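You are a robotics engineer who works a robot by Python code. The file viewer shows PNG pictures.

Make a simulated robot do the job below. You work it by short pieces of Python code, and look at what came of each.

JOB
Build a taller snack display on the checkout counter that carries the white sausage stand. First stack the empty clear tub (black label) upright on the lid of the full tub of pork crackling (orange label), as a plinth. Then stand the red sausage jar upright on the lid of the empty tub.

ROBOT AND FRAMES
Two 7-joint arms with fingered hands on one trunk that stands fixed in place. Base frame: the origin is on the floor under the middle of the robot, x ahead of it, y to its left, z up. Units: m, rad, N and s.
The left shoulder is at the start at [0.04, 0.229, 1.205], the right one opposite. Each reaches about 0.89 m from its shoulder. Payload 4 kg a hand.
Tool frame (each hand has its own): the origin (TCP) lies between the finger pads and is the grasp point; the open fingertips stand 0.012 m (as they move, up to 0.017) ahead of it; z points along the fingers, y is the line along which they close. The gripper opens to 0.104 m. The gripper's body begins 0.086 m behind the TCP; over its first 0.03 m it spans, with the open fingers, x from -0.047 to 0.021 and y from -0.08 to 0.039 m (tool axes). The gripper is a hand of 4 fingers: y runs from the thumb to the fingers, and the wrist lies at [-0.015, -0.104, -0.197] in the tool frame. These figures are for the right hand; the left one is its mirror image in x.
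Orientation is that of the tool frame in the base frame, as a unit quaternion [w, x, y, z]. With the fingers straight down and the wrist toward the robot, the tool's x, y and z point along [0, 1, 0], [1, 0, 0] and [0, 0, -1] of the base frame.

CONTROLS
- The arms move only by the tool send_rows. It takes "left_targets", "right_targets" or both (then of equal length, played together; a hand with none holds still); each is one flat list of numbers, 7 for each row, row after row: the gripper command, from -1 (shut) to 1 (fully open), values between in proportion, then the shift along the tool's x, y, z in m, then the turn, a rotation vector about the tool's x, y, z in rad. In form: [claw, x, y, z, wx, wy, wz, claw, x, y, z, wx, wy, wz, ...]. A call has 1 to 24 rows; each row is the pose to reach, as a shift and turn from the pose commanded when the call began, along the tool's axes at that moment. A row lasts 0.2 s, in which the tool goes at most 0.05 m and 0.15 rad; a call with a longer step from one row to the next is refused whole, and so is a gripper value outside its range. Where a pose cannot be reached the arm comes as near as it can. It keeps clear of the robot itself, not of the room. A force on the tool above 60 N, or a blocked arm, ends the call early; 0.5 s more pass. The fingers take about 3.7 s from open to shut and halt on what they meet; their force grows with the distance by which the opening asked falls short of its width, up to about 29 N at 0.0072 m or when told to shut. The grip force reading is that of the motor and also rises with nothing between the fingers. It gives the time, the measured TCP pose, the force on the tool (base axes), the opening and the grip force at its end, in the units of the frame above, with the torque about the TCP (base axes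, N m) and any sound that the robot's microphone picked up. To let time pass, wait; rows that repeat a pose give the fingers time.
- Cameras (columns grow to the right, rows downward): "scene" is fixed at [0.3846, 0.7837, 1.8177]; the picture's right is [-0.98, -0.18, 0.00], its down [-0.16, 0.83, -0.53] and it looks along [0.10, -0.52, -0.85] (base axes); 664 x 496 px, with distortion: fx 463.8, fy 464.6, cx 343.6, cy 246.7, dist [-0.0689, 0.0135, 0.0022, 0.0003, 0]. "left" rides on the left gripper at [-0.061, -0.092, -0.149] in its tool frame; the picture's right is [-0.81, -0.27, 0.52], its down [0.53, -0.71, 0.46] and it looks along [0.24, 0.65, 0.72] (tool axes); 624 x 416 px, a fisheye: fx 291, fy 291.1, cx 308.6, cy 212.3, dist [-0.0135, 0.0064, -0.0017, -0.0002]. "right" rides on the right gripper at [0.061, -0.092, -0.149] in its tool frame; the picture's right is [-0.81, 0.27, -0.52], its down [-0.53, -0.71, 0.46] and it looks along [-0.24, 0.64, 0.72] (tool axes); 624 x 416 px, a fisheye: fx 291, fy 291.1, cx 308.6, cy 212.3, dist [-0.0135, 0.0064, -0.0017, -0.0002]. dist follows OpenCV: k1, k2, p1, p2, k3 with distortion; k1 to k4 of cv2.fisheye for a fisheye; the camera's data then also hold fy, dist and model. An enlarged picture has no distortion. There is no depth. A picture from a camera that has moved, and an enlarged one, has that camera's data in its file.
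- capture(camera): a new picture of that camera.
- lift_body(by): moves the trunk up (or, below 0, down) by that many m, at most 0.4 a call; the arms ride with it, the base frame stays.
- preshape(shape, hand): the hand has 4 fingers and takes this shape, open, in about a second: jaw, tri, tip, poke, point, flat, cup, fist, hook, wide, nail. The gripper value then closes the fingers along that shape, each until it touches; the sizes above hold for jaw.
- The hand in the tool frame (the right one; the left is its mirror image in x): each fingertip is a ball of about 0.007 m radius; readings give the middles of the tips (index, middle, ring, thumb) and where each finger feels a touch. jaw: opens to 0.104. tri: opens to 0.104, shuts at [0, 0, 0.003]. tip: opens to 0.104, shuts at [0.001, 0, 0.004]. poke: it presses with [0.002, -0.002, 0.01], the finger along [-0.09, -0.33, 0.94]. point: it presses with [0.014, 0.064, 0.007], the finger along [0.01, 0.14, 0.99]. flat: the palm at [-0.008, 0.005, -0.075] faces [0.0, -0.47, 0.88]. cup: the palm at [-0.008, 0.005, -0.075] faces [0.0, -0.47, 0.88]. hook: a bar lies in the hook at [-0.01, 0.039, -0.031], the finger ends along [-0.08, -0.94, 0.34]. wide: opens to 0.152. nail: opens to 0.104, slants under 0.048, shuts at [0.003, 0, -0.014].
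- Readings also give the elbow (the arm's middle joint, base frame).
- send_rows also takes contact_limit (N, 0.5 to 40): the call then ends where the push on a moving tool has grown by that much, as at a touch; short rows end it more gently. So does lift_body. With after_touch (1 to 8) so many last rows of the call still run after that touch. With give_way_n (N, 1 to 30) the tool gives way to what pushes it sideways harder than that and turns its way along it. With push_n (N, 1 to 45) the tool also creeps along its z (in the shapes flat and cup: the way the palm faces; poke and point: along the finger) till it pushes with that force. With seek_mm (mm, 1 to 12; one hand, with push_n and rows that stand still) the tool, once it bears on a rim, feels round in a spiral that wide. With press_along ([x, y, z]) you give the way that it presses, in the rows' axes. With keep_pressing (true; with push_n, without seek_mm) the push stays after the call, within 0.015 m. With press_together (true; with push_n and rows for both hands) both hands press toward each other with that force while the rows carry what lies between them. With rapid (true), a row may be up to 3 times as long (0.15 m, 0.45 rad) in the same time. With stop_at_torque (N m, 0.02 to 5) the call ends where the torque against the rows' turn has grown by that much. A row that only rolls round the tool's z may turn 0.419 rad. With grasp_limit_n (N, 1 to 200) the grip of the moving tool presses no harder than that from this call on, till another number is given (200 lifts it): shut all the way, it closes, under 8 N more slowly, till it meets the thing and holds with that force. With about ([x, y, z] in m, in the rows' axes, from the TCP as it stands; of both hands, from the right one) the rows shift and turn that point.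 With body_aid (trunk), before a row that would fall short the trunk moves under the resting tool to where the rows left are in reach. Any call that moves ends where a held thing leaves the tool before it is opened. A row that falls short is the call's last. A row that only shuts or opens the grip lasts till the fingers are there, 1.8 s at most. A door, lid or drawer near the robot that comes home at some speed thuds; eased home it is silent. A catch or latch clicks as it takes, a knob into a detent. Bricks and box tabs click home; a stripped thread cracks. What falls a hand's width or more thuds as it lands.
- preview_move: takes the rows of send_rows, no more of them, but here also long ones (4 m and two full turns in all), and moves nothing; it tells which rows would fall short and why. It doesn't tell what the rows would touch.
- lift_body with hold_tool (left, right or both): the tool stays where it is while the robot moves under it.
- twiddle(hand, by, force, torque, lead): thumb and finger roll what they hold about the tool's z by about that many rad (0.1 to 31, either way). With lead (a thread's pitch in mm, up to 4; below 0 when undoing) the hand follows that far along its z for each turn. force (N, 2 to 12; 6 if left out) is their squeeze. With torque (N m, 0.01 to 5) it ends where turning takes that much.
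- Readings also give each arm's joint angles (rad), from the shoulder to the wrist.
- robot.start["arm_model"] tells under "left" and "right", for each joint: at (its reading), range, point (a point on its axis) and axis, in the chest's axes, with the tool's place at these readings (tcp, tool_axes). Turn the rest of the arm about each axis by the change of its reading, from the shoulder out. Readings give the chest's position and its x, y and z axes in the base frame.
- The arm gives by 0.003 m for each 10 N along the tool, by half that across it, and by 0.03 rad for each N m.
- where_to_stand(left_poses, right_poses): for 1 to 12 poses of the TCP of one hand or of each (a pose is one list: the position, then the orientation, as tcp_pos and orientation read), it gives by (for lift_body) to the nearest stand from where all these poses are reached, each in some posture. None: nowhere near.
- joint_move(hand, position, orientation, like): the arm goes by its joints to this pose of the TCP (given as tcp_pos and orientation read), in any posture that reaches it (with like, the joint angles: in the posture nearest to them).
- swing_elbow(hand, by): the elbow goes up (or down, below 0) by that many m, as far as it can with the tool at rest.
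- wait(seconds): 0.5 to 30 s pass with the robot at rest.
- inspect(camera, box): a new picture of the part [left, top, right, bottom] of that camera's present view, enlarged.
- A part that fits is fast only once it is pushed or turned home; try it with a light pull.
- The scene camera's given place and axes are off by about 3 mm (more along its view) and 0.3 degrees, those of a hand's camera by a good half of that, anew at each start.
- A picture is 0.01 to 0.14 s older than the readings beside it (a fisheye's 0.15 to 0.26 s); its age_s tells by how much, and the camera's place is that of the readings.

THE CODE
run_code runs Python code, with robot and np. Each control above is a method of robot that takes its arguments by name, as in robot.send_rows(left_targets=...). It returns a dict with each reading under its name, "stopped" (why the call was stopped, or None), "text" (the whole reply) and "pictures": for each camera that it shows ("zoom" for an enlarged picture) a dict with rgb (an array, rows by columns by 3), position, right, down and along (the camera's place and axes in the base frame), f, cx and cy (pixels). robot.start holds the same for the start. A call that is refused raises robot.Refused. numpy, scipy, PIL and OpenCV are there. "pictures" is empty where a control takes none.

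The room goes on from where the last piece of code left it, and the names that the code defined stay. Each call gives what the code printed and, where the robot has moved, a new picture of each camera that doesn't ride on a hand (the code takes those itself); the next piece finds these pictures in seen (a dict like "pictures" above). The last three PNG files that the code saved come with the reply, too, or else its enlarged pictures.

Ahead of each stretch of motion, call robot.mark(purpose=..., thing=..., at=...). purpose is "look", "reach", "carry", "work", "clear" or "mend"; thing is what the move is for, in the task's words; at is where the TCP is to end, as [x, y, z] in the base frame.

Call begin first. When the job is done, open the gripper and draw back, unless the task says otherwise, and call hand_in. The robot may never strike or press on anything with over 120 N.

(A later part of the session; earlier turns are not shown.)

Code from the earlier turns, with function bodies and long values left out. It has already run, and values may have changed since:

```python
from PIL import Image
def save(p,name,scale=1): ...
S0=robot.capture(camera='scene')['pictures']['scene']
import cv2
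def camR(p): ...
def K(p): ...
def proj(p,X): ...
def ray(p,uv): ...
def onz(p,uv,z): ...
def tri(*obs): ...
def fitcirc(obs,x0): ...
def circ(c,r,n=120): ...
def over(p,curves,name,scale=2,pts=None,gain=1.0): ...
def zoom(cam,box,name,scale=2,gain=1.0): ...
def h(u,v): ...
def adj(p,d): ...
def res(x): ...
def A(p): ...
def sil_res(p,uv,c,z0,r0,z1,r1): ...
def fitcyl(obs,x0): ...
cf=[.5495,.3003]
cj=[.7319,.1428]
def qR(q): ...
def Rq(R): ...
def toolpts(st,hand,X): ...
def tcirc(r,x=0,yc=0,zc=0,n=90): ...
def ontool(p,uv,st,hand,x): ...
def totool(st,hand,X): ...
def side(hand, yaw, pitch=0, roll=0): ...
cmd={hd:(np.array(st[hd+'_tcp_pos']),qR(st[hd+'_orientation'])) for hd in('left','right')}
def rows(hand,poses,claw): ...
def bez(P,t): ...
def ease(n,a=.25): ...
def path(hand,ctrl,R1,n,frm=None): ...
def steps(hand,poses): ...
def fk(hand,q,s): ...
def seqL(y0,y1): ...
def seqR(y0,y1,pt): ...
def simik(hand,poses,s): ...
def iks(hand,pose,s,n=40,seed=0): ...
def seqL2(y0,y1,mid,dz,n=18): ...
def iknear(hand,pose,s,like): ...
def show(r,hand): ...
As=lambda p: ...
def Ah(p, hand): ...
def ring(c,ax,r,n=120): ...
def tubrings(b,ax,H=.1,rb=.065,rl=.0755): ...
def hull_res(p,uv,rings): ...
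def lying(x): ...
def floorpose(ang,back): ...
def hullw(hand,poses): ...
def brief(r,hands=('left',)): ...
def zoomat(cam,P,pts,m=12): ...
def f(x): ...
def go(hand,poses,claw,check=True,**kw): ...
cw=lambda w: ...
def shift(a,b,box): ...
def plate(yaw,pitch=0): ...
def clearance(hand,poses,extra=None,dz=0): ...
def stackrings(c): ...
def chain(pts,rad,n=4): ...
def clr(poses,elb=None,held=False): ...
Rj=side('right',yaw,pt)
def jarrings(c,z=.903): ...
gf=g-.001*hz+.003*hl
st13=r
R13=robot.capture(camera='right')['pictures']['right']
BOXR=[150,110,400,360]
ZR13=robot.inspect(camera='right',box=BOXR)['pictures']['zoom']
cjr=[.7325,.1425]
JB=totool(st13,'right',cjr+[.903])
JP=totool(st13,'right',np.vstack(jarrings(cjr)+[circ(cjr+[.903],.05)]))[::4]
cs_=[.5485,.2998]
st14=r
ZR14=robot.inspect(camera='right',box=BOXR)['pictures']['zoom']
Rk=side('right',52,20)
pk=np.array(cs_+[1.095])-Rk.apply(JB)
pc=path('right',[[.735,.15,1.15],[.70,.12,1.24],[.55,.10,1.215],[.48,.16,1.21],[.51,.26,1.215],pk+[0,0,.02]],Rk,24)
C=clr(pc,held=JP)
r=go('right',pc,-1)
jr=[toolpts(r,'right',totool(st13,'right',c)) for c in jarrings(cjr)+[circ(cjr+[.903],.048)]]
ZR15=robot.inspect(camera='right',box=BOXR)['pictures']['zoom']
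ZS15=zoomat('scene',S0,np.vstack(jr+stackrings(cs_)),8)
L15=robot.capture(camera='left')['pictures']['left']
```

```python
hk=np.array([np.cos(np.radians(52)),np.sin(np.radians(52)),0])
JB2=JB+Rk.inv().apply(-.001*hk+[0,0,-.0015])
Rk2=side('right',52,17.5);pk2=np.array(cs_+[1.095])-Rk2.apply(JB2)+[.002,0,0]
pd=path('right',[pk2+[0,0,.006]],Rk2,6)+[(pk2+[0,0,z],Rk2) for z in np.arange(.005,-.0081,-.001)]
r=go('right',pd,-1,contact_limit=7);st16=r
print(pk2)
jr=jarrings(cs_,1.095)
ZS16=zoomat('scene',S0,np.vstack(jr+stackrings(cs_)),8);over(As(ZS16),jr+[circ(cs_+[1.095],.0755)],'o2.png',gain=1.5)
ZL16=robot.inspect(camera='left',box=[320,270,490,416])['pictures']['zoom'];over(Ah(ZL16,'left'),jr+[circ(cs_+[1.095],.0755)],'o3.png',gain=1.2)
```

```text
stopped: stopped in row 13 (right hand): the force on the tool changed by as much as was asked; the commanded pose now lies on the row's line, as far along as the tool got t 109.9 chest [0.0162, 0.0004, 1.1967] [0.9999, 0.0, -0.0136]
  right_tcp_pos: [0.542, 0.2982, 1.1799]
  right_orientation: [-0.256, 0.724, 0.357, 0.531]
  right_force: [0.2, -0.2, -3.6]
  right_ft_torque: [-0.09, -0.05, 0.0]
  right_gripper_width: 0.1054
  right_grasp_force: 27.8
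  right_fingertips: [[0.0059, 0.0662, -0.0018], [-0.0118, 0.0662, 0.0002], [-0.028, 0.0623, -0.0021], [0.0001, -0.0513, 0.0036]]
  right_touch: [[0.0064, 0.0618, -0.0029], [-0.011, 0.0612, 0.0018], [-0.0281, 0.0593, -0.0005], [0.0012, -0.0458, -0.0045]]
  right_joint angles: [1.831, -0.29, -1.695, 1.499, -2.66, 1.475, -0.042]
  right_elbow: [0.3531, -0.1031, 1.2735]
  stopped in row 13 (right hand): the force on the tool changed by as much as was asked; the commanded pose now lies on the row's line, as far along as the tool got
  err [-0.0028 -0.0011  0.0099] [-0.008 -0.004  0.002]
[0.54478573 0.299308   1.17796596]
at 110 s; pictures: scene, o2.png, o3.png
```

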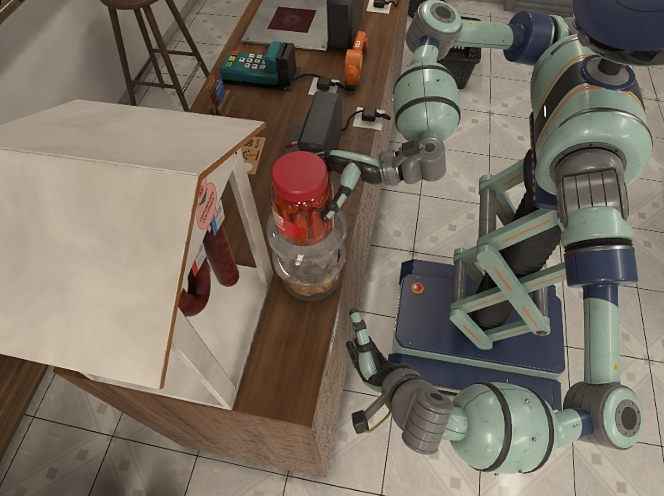

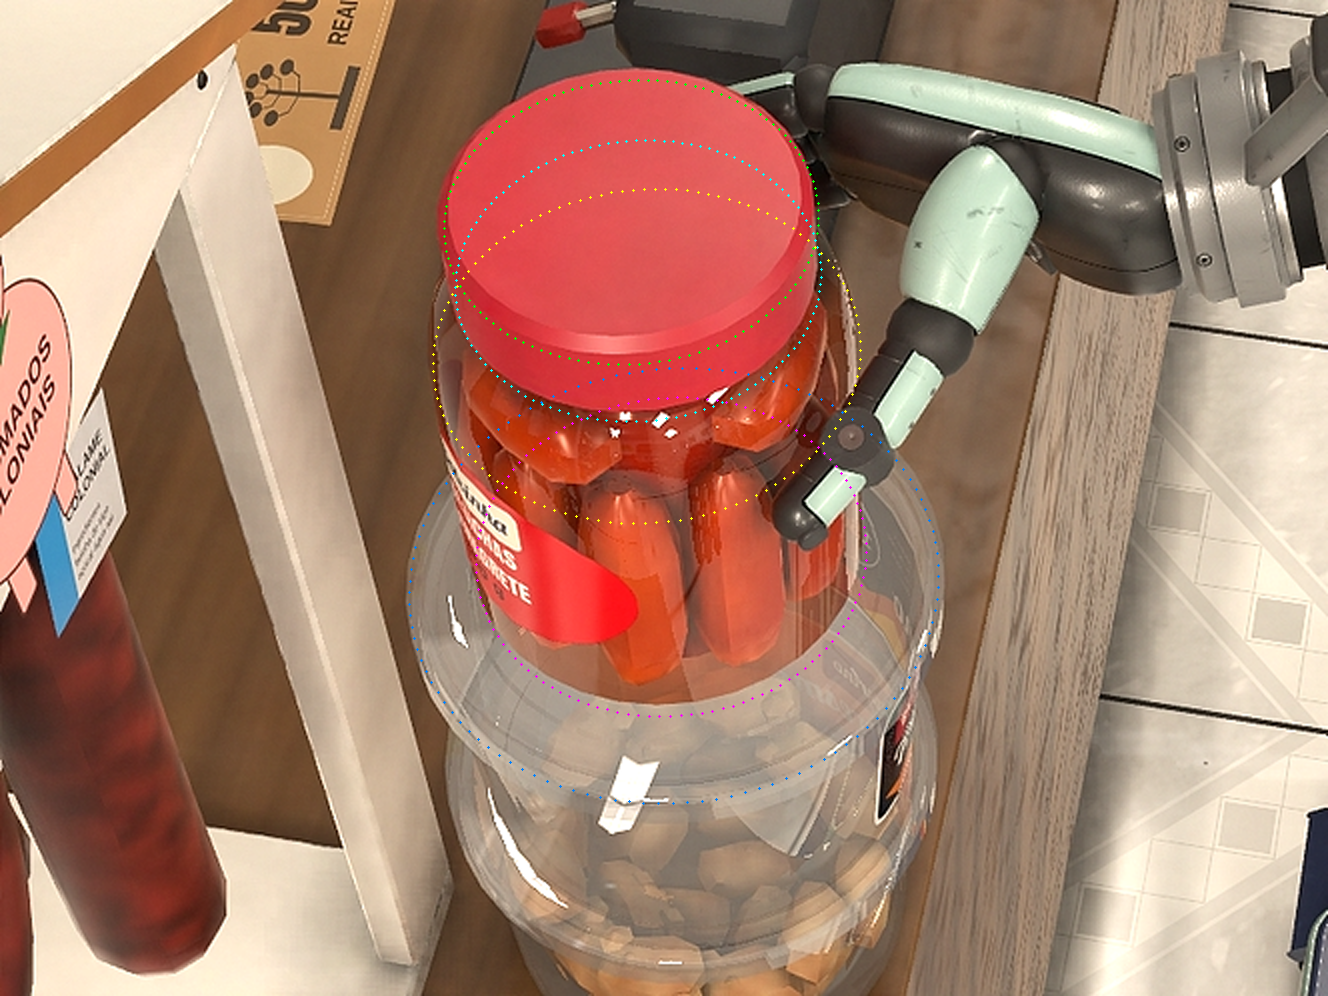

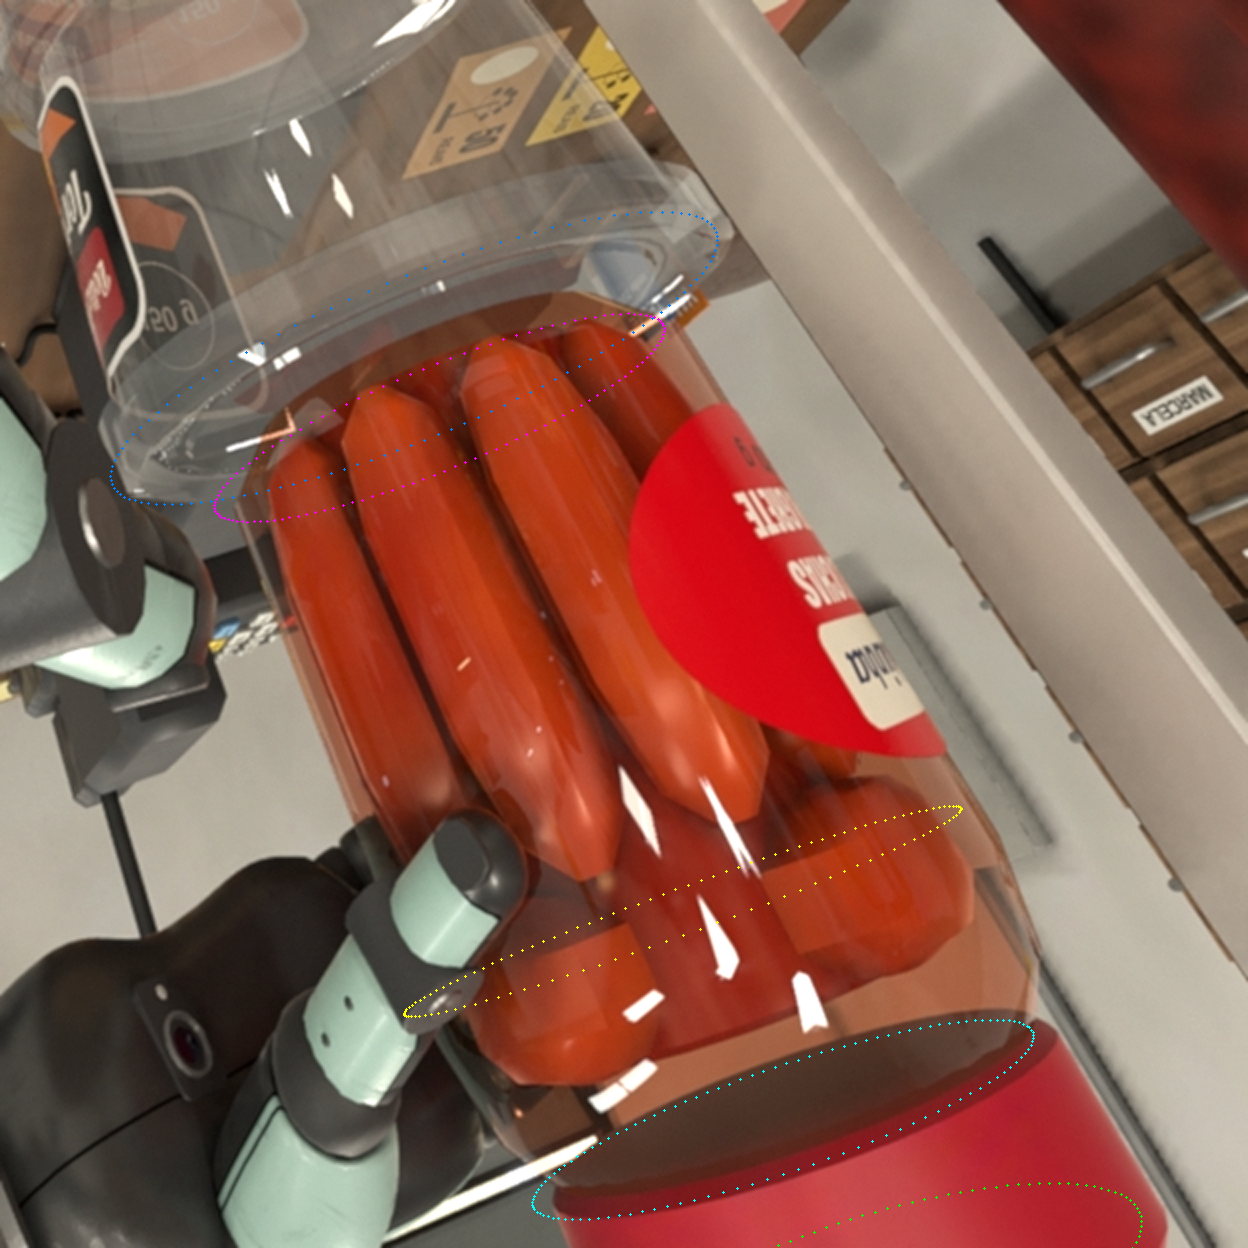

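```python
p0,R0c=cmd['right'];zk=R0c.apply([0,0,1]);pend=p0-.17*zk+[0,-.01,-.02]
robot.mark(purpose='clear',thing='red sausage jar',at=[float(v) for v in pend])
r=go('right',[cmd['right']],1,check=False)
assert r['right_gripper_width']>.14
r=go('right',path('right',[p0-.08*zk,pend],R0c,13),1);st17=r
ZS17=zoomat('scene',S0,np.vstack(jr+stackrings(cs_)+[circ(cf+[.903],.065)]),8);over(As(ZS17),jarrings(cs_,1.098)+[circ(cs_+[1.098],.0755),circ(cf+[1.0],.0755),circ(cf+[.903],.065)],'o1.png',gain=1.3)
L17=robot.capture(camera='left')['pictures']['left'];ZL17=robot.inspect(camera='left',box=[290,175,510,416])['pictures']['zoom'];over(ZL17,[],'o2.png')
S17=robot.capture(camera='scene')['pictures']['scene']
Image.fromarray(cv2.resize(np.hstack([S0['rgb'][:,100:420],S17['rgb'][:,100:420]]).astype(np.uint8),None,fx=2,fy=2,interpolation=cv2.INTER_CUBIC)).save('o3.png')
```

```text
stopped: None t 113.2 chest [0.0159, 0.0004, 1.1967] [0.9999, 0.0, -0.0134]
  right_tcp_pos: [0.5438, 0.2983, 1.1807]
  right_orientation: [-0.258, 0.724, 0.356, 0.532]
  right_force: [-0.1, 0.2, -0.2]
  right_mean force: [-0.25, 0.14, -0.87]
  right_ft_torque: [0.02, 0.04, -0.03]
  right_gripper_width: 0.1515
  right_grasp_force: 0.1
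  right_fingertips: [[0.0064, 0.0823, -0.014], [-0.011, 0.0825, -0.0128], [-0.0283, 0.0829, -0.0176], [0.0009, -0.0832, -0.0149]]
  right_joint angles: [1.829, -0.286, -1.695, 1.501, -2.662, 1.473, -0.04]
  right_elbow: [0.3512, -0.1021, 1.2765]
  err [0.0018 0.0001 0.0008] [0.005 0.    0.   ]
stopped: None t 116.2 chest [0.0159, 0.0003, 1.1971] [0.9999, 0.0, -0.0133]
  right_tcp_pos: [0.4441, 0.1625, 1.2103]
  right_orientation: [-0.258, 0.724, 0.356, 0.532]
  right_force: [0.1, 0.1, 0.9]
  right_ft_torque: [-0.01, -0.01, -0.03]
  right_gripper_width: 0.1515
  right_grasp_force: 0.0
  right_fingertips: [[0.0064, 0.0823, -0.014], [-0.011, 0.0825, -0.0128], [-0.0283, 0.0829, -0.0176], [0.0009, -0.0832, -0.0149]]
  right_joint angles: [2.04, 0.014, -1.67, 2.18, -2.484, 1.747, 0.195]
  right_elbow: [0.3495, -0.1997, 1.3535]
  err [ 0.0018  0.0019 -0.0013] [0.005 0.    0.   ]
at 116 s; pictures: scene, o1.png, o2.png, o3.png
```

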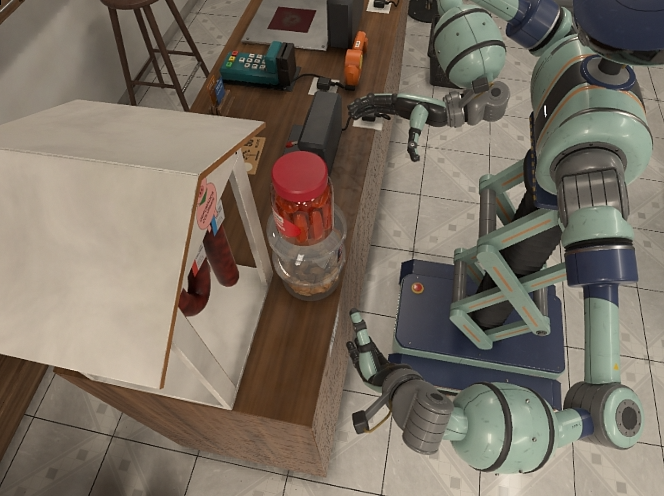

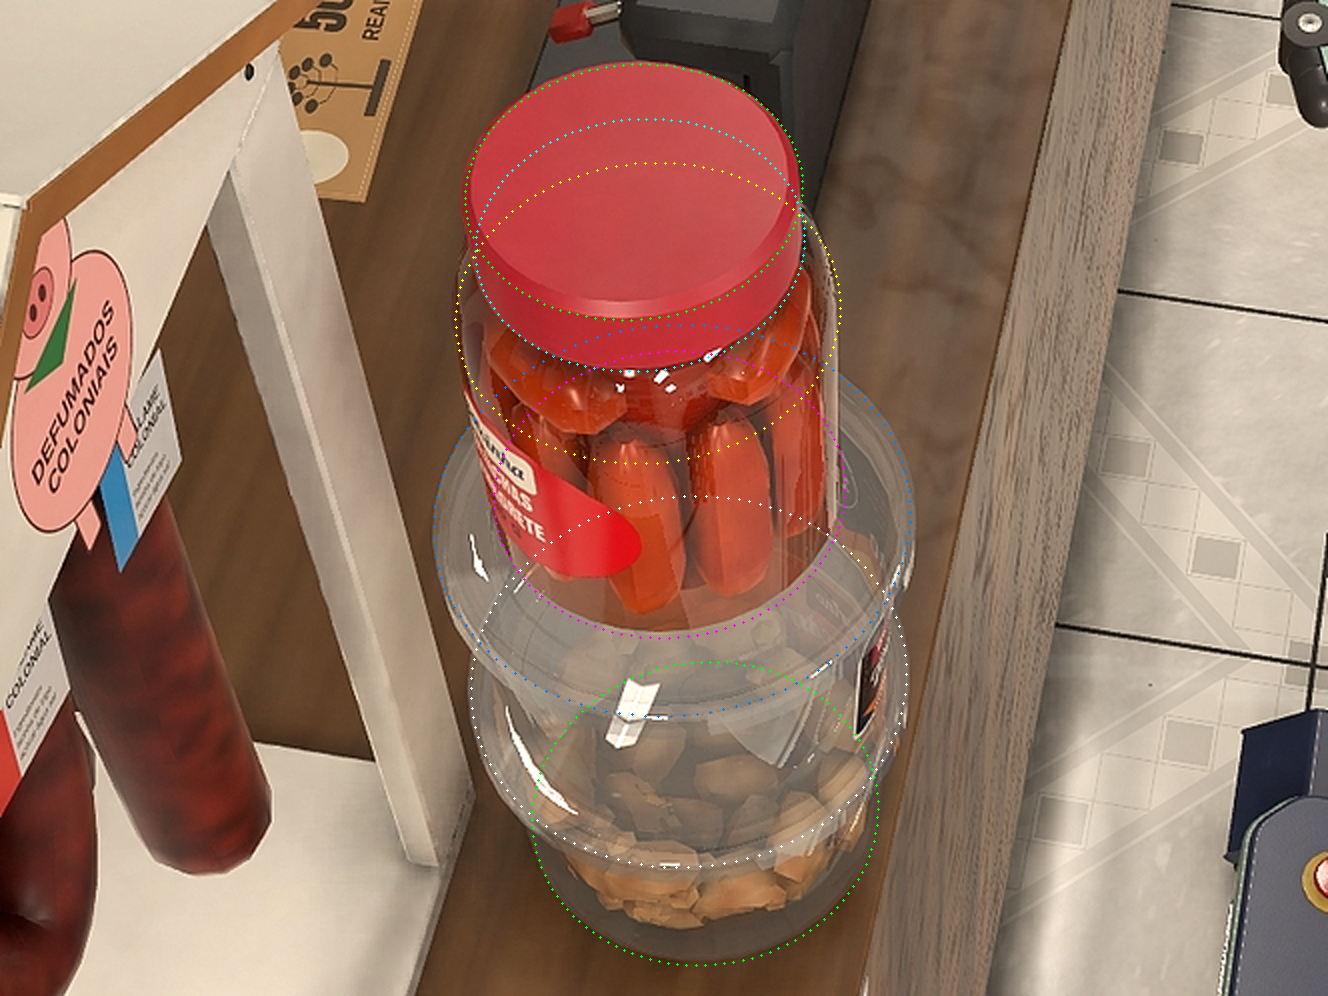

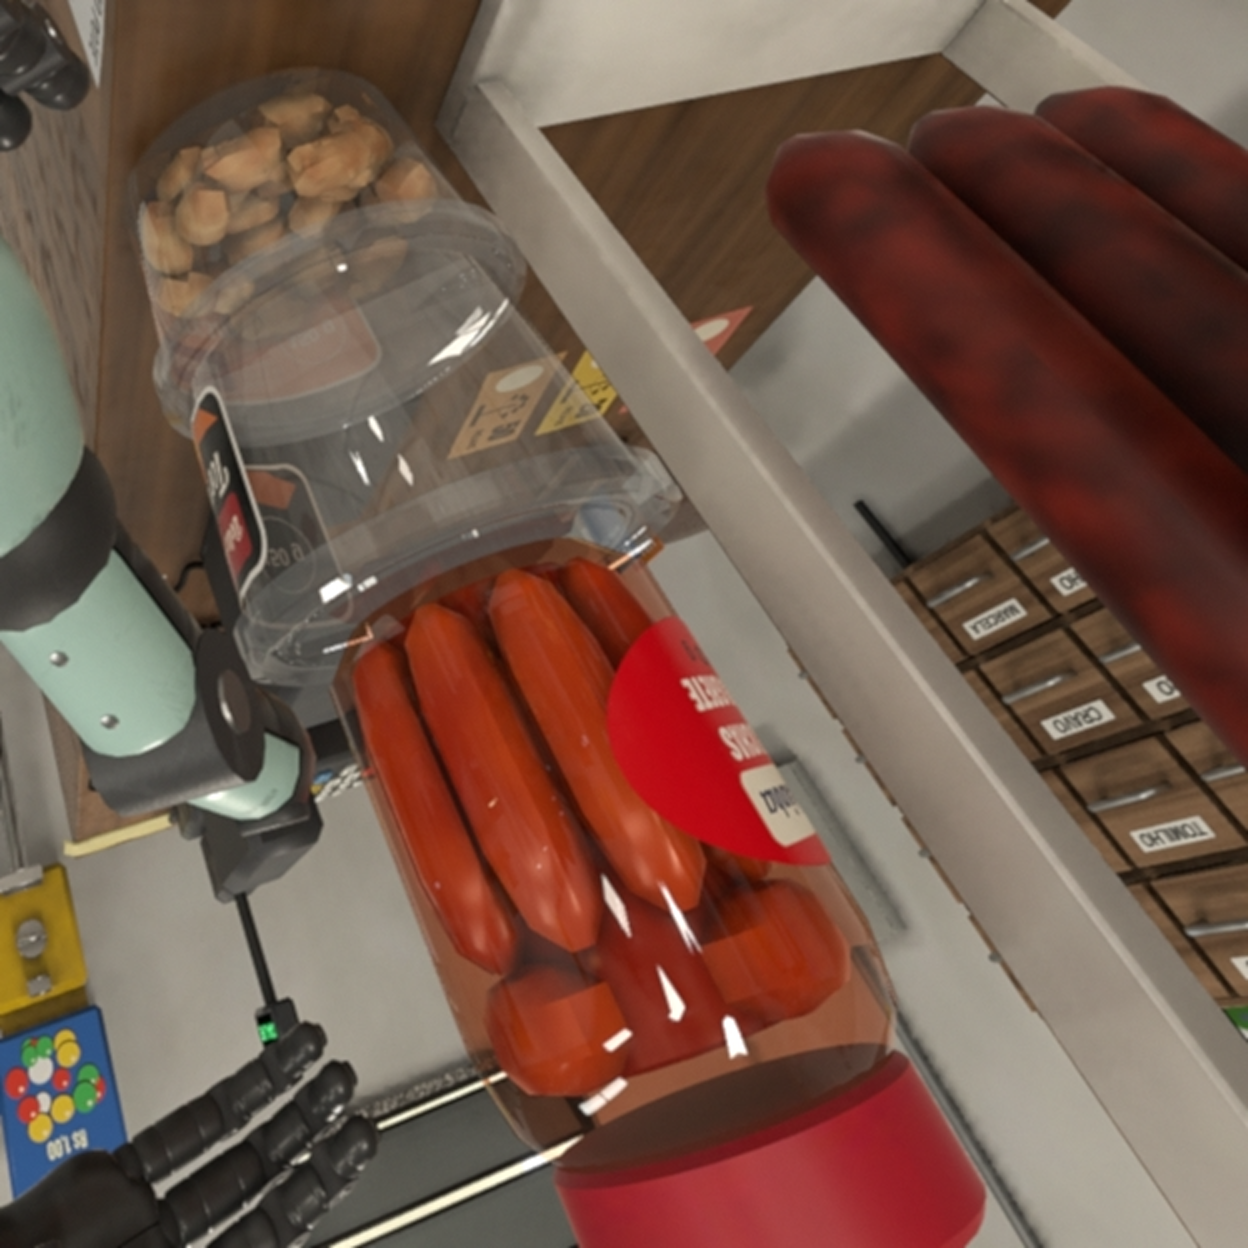

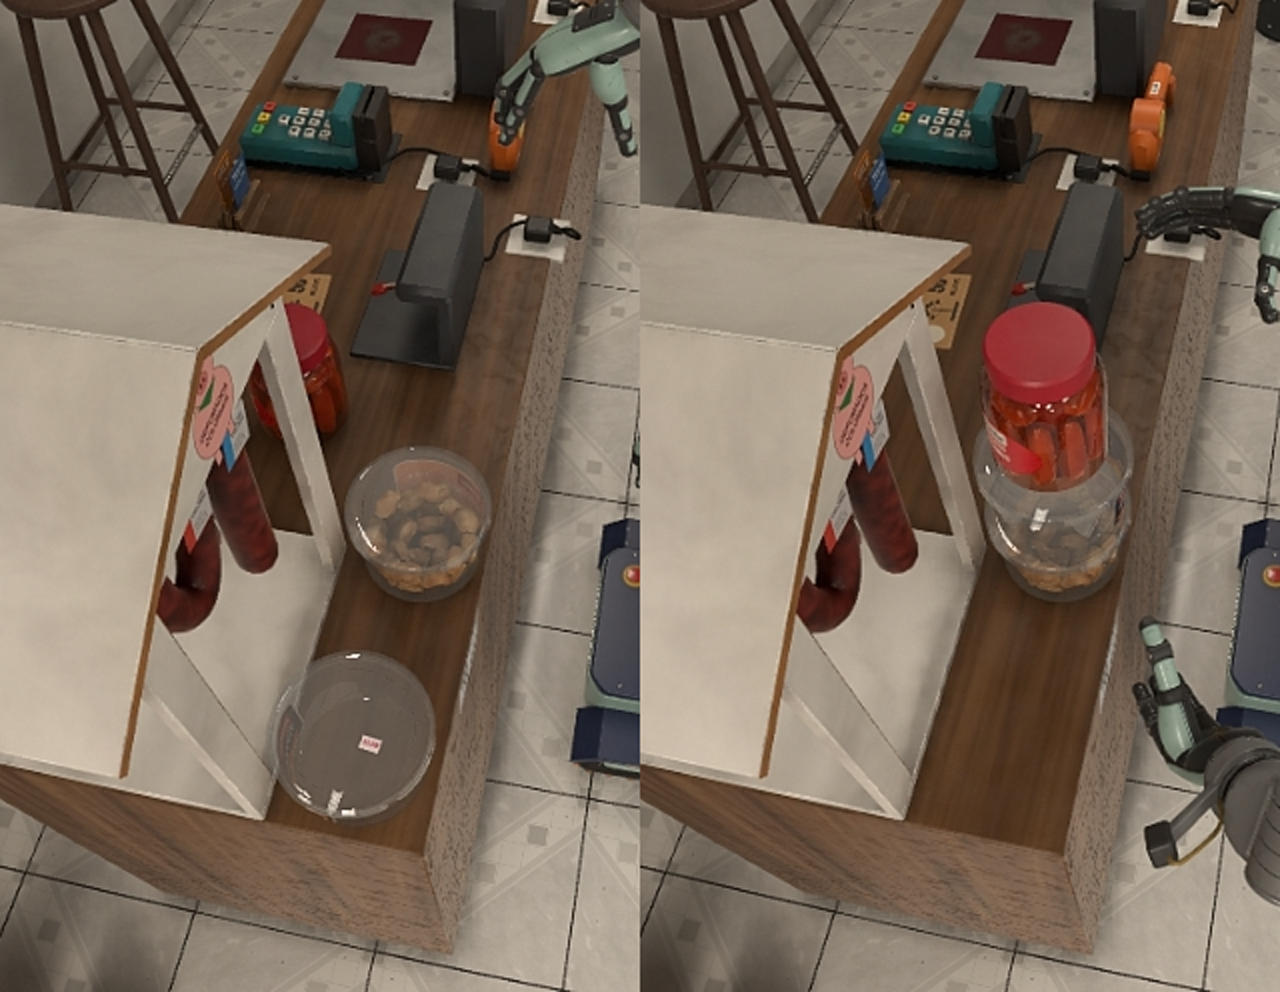

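Request:
hand_in()

```text
Handed in.
```

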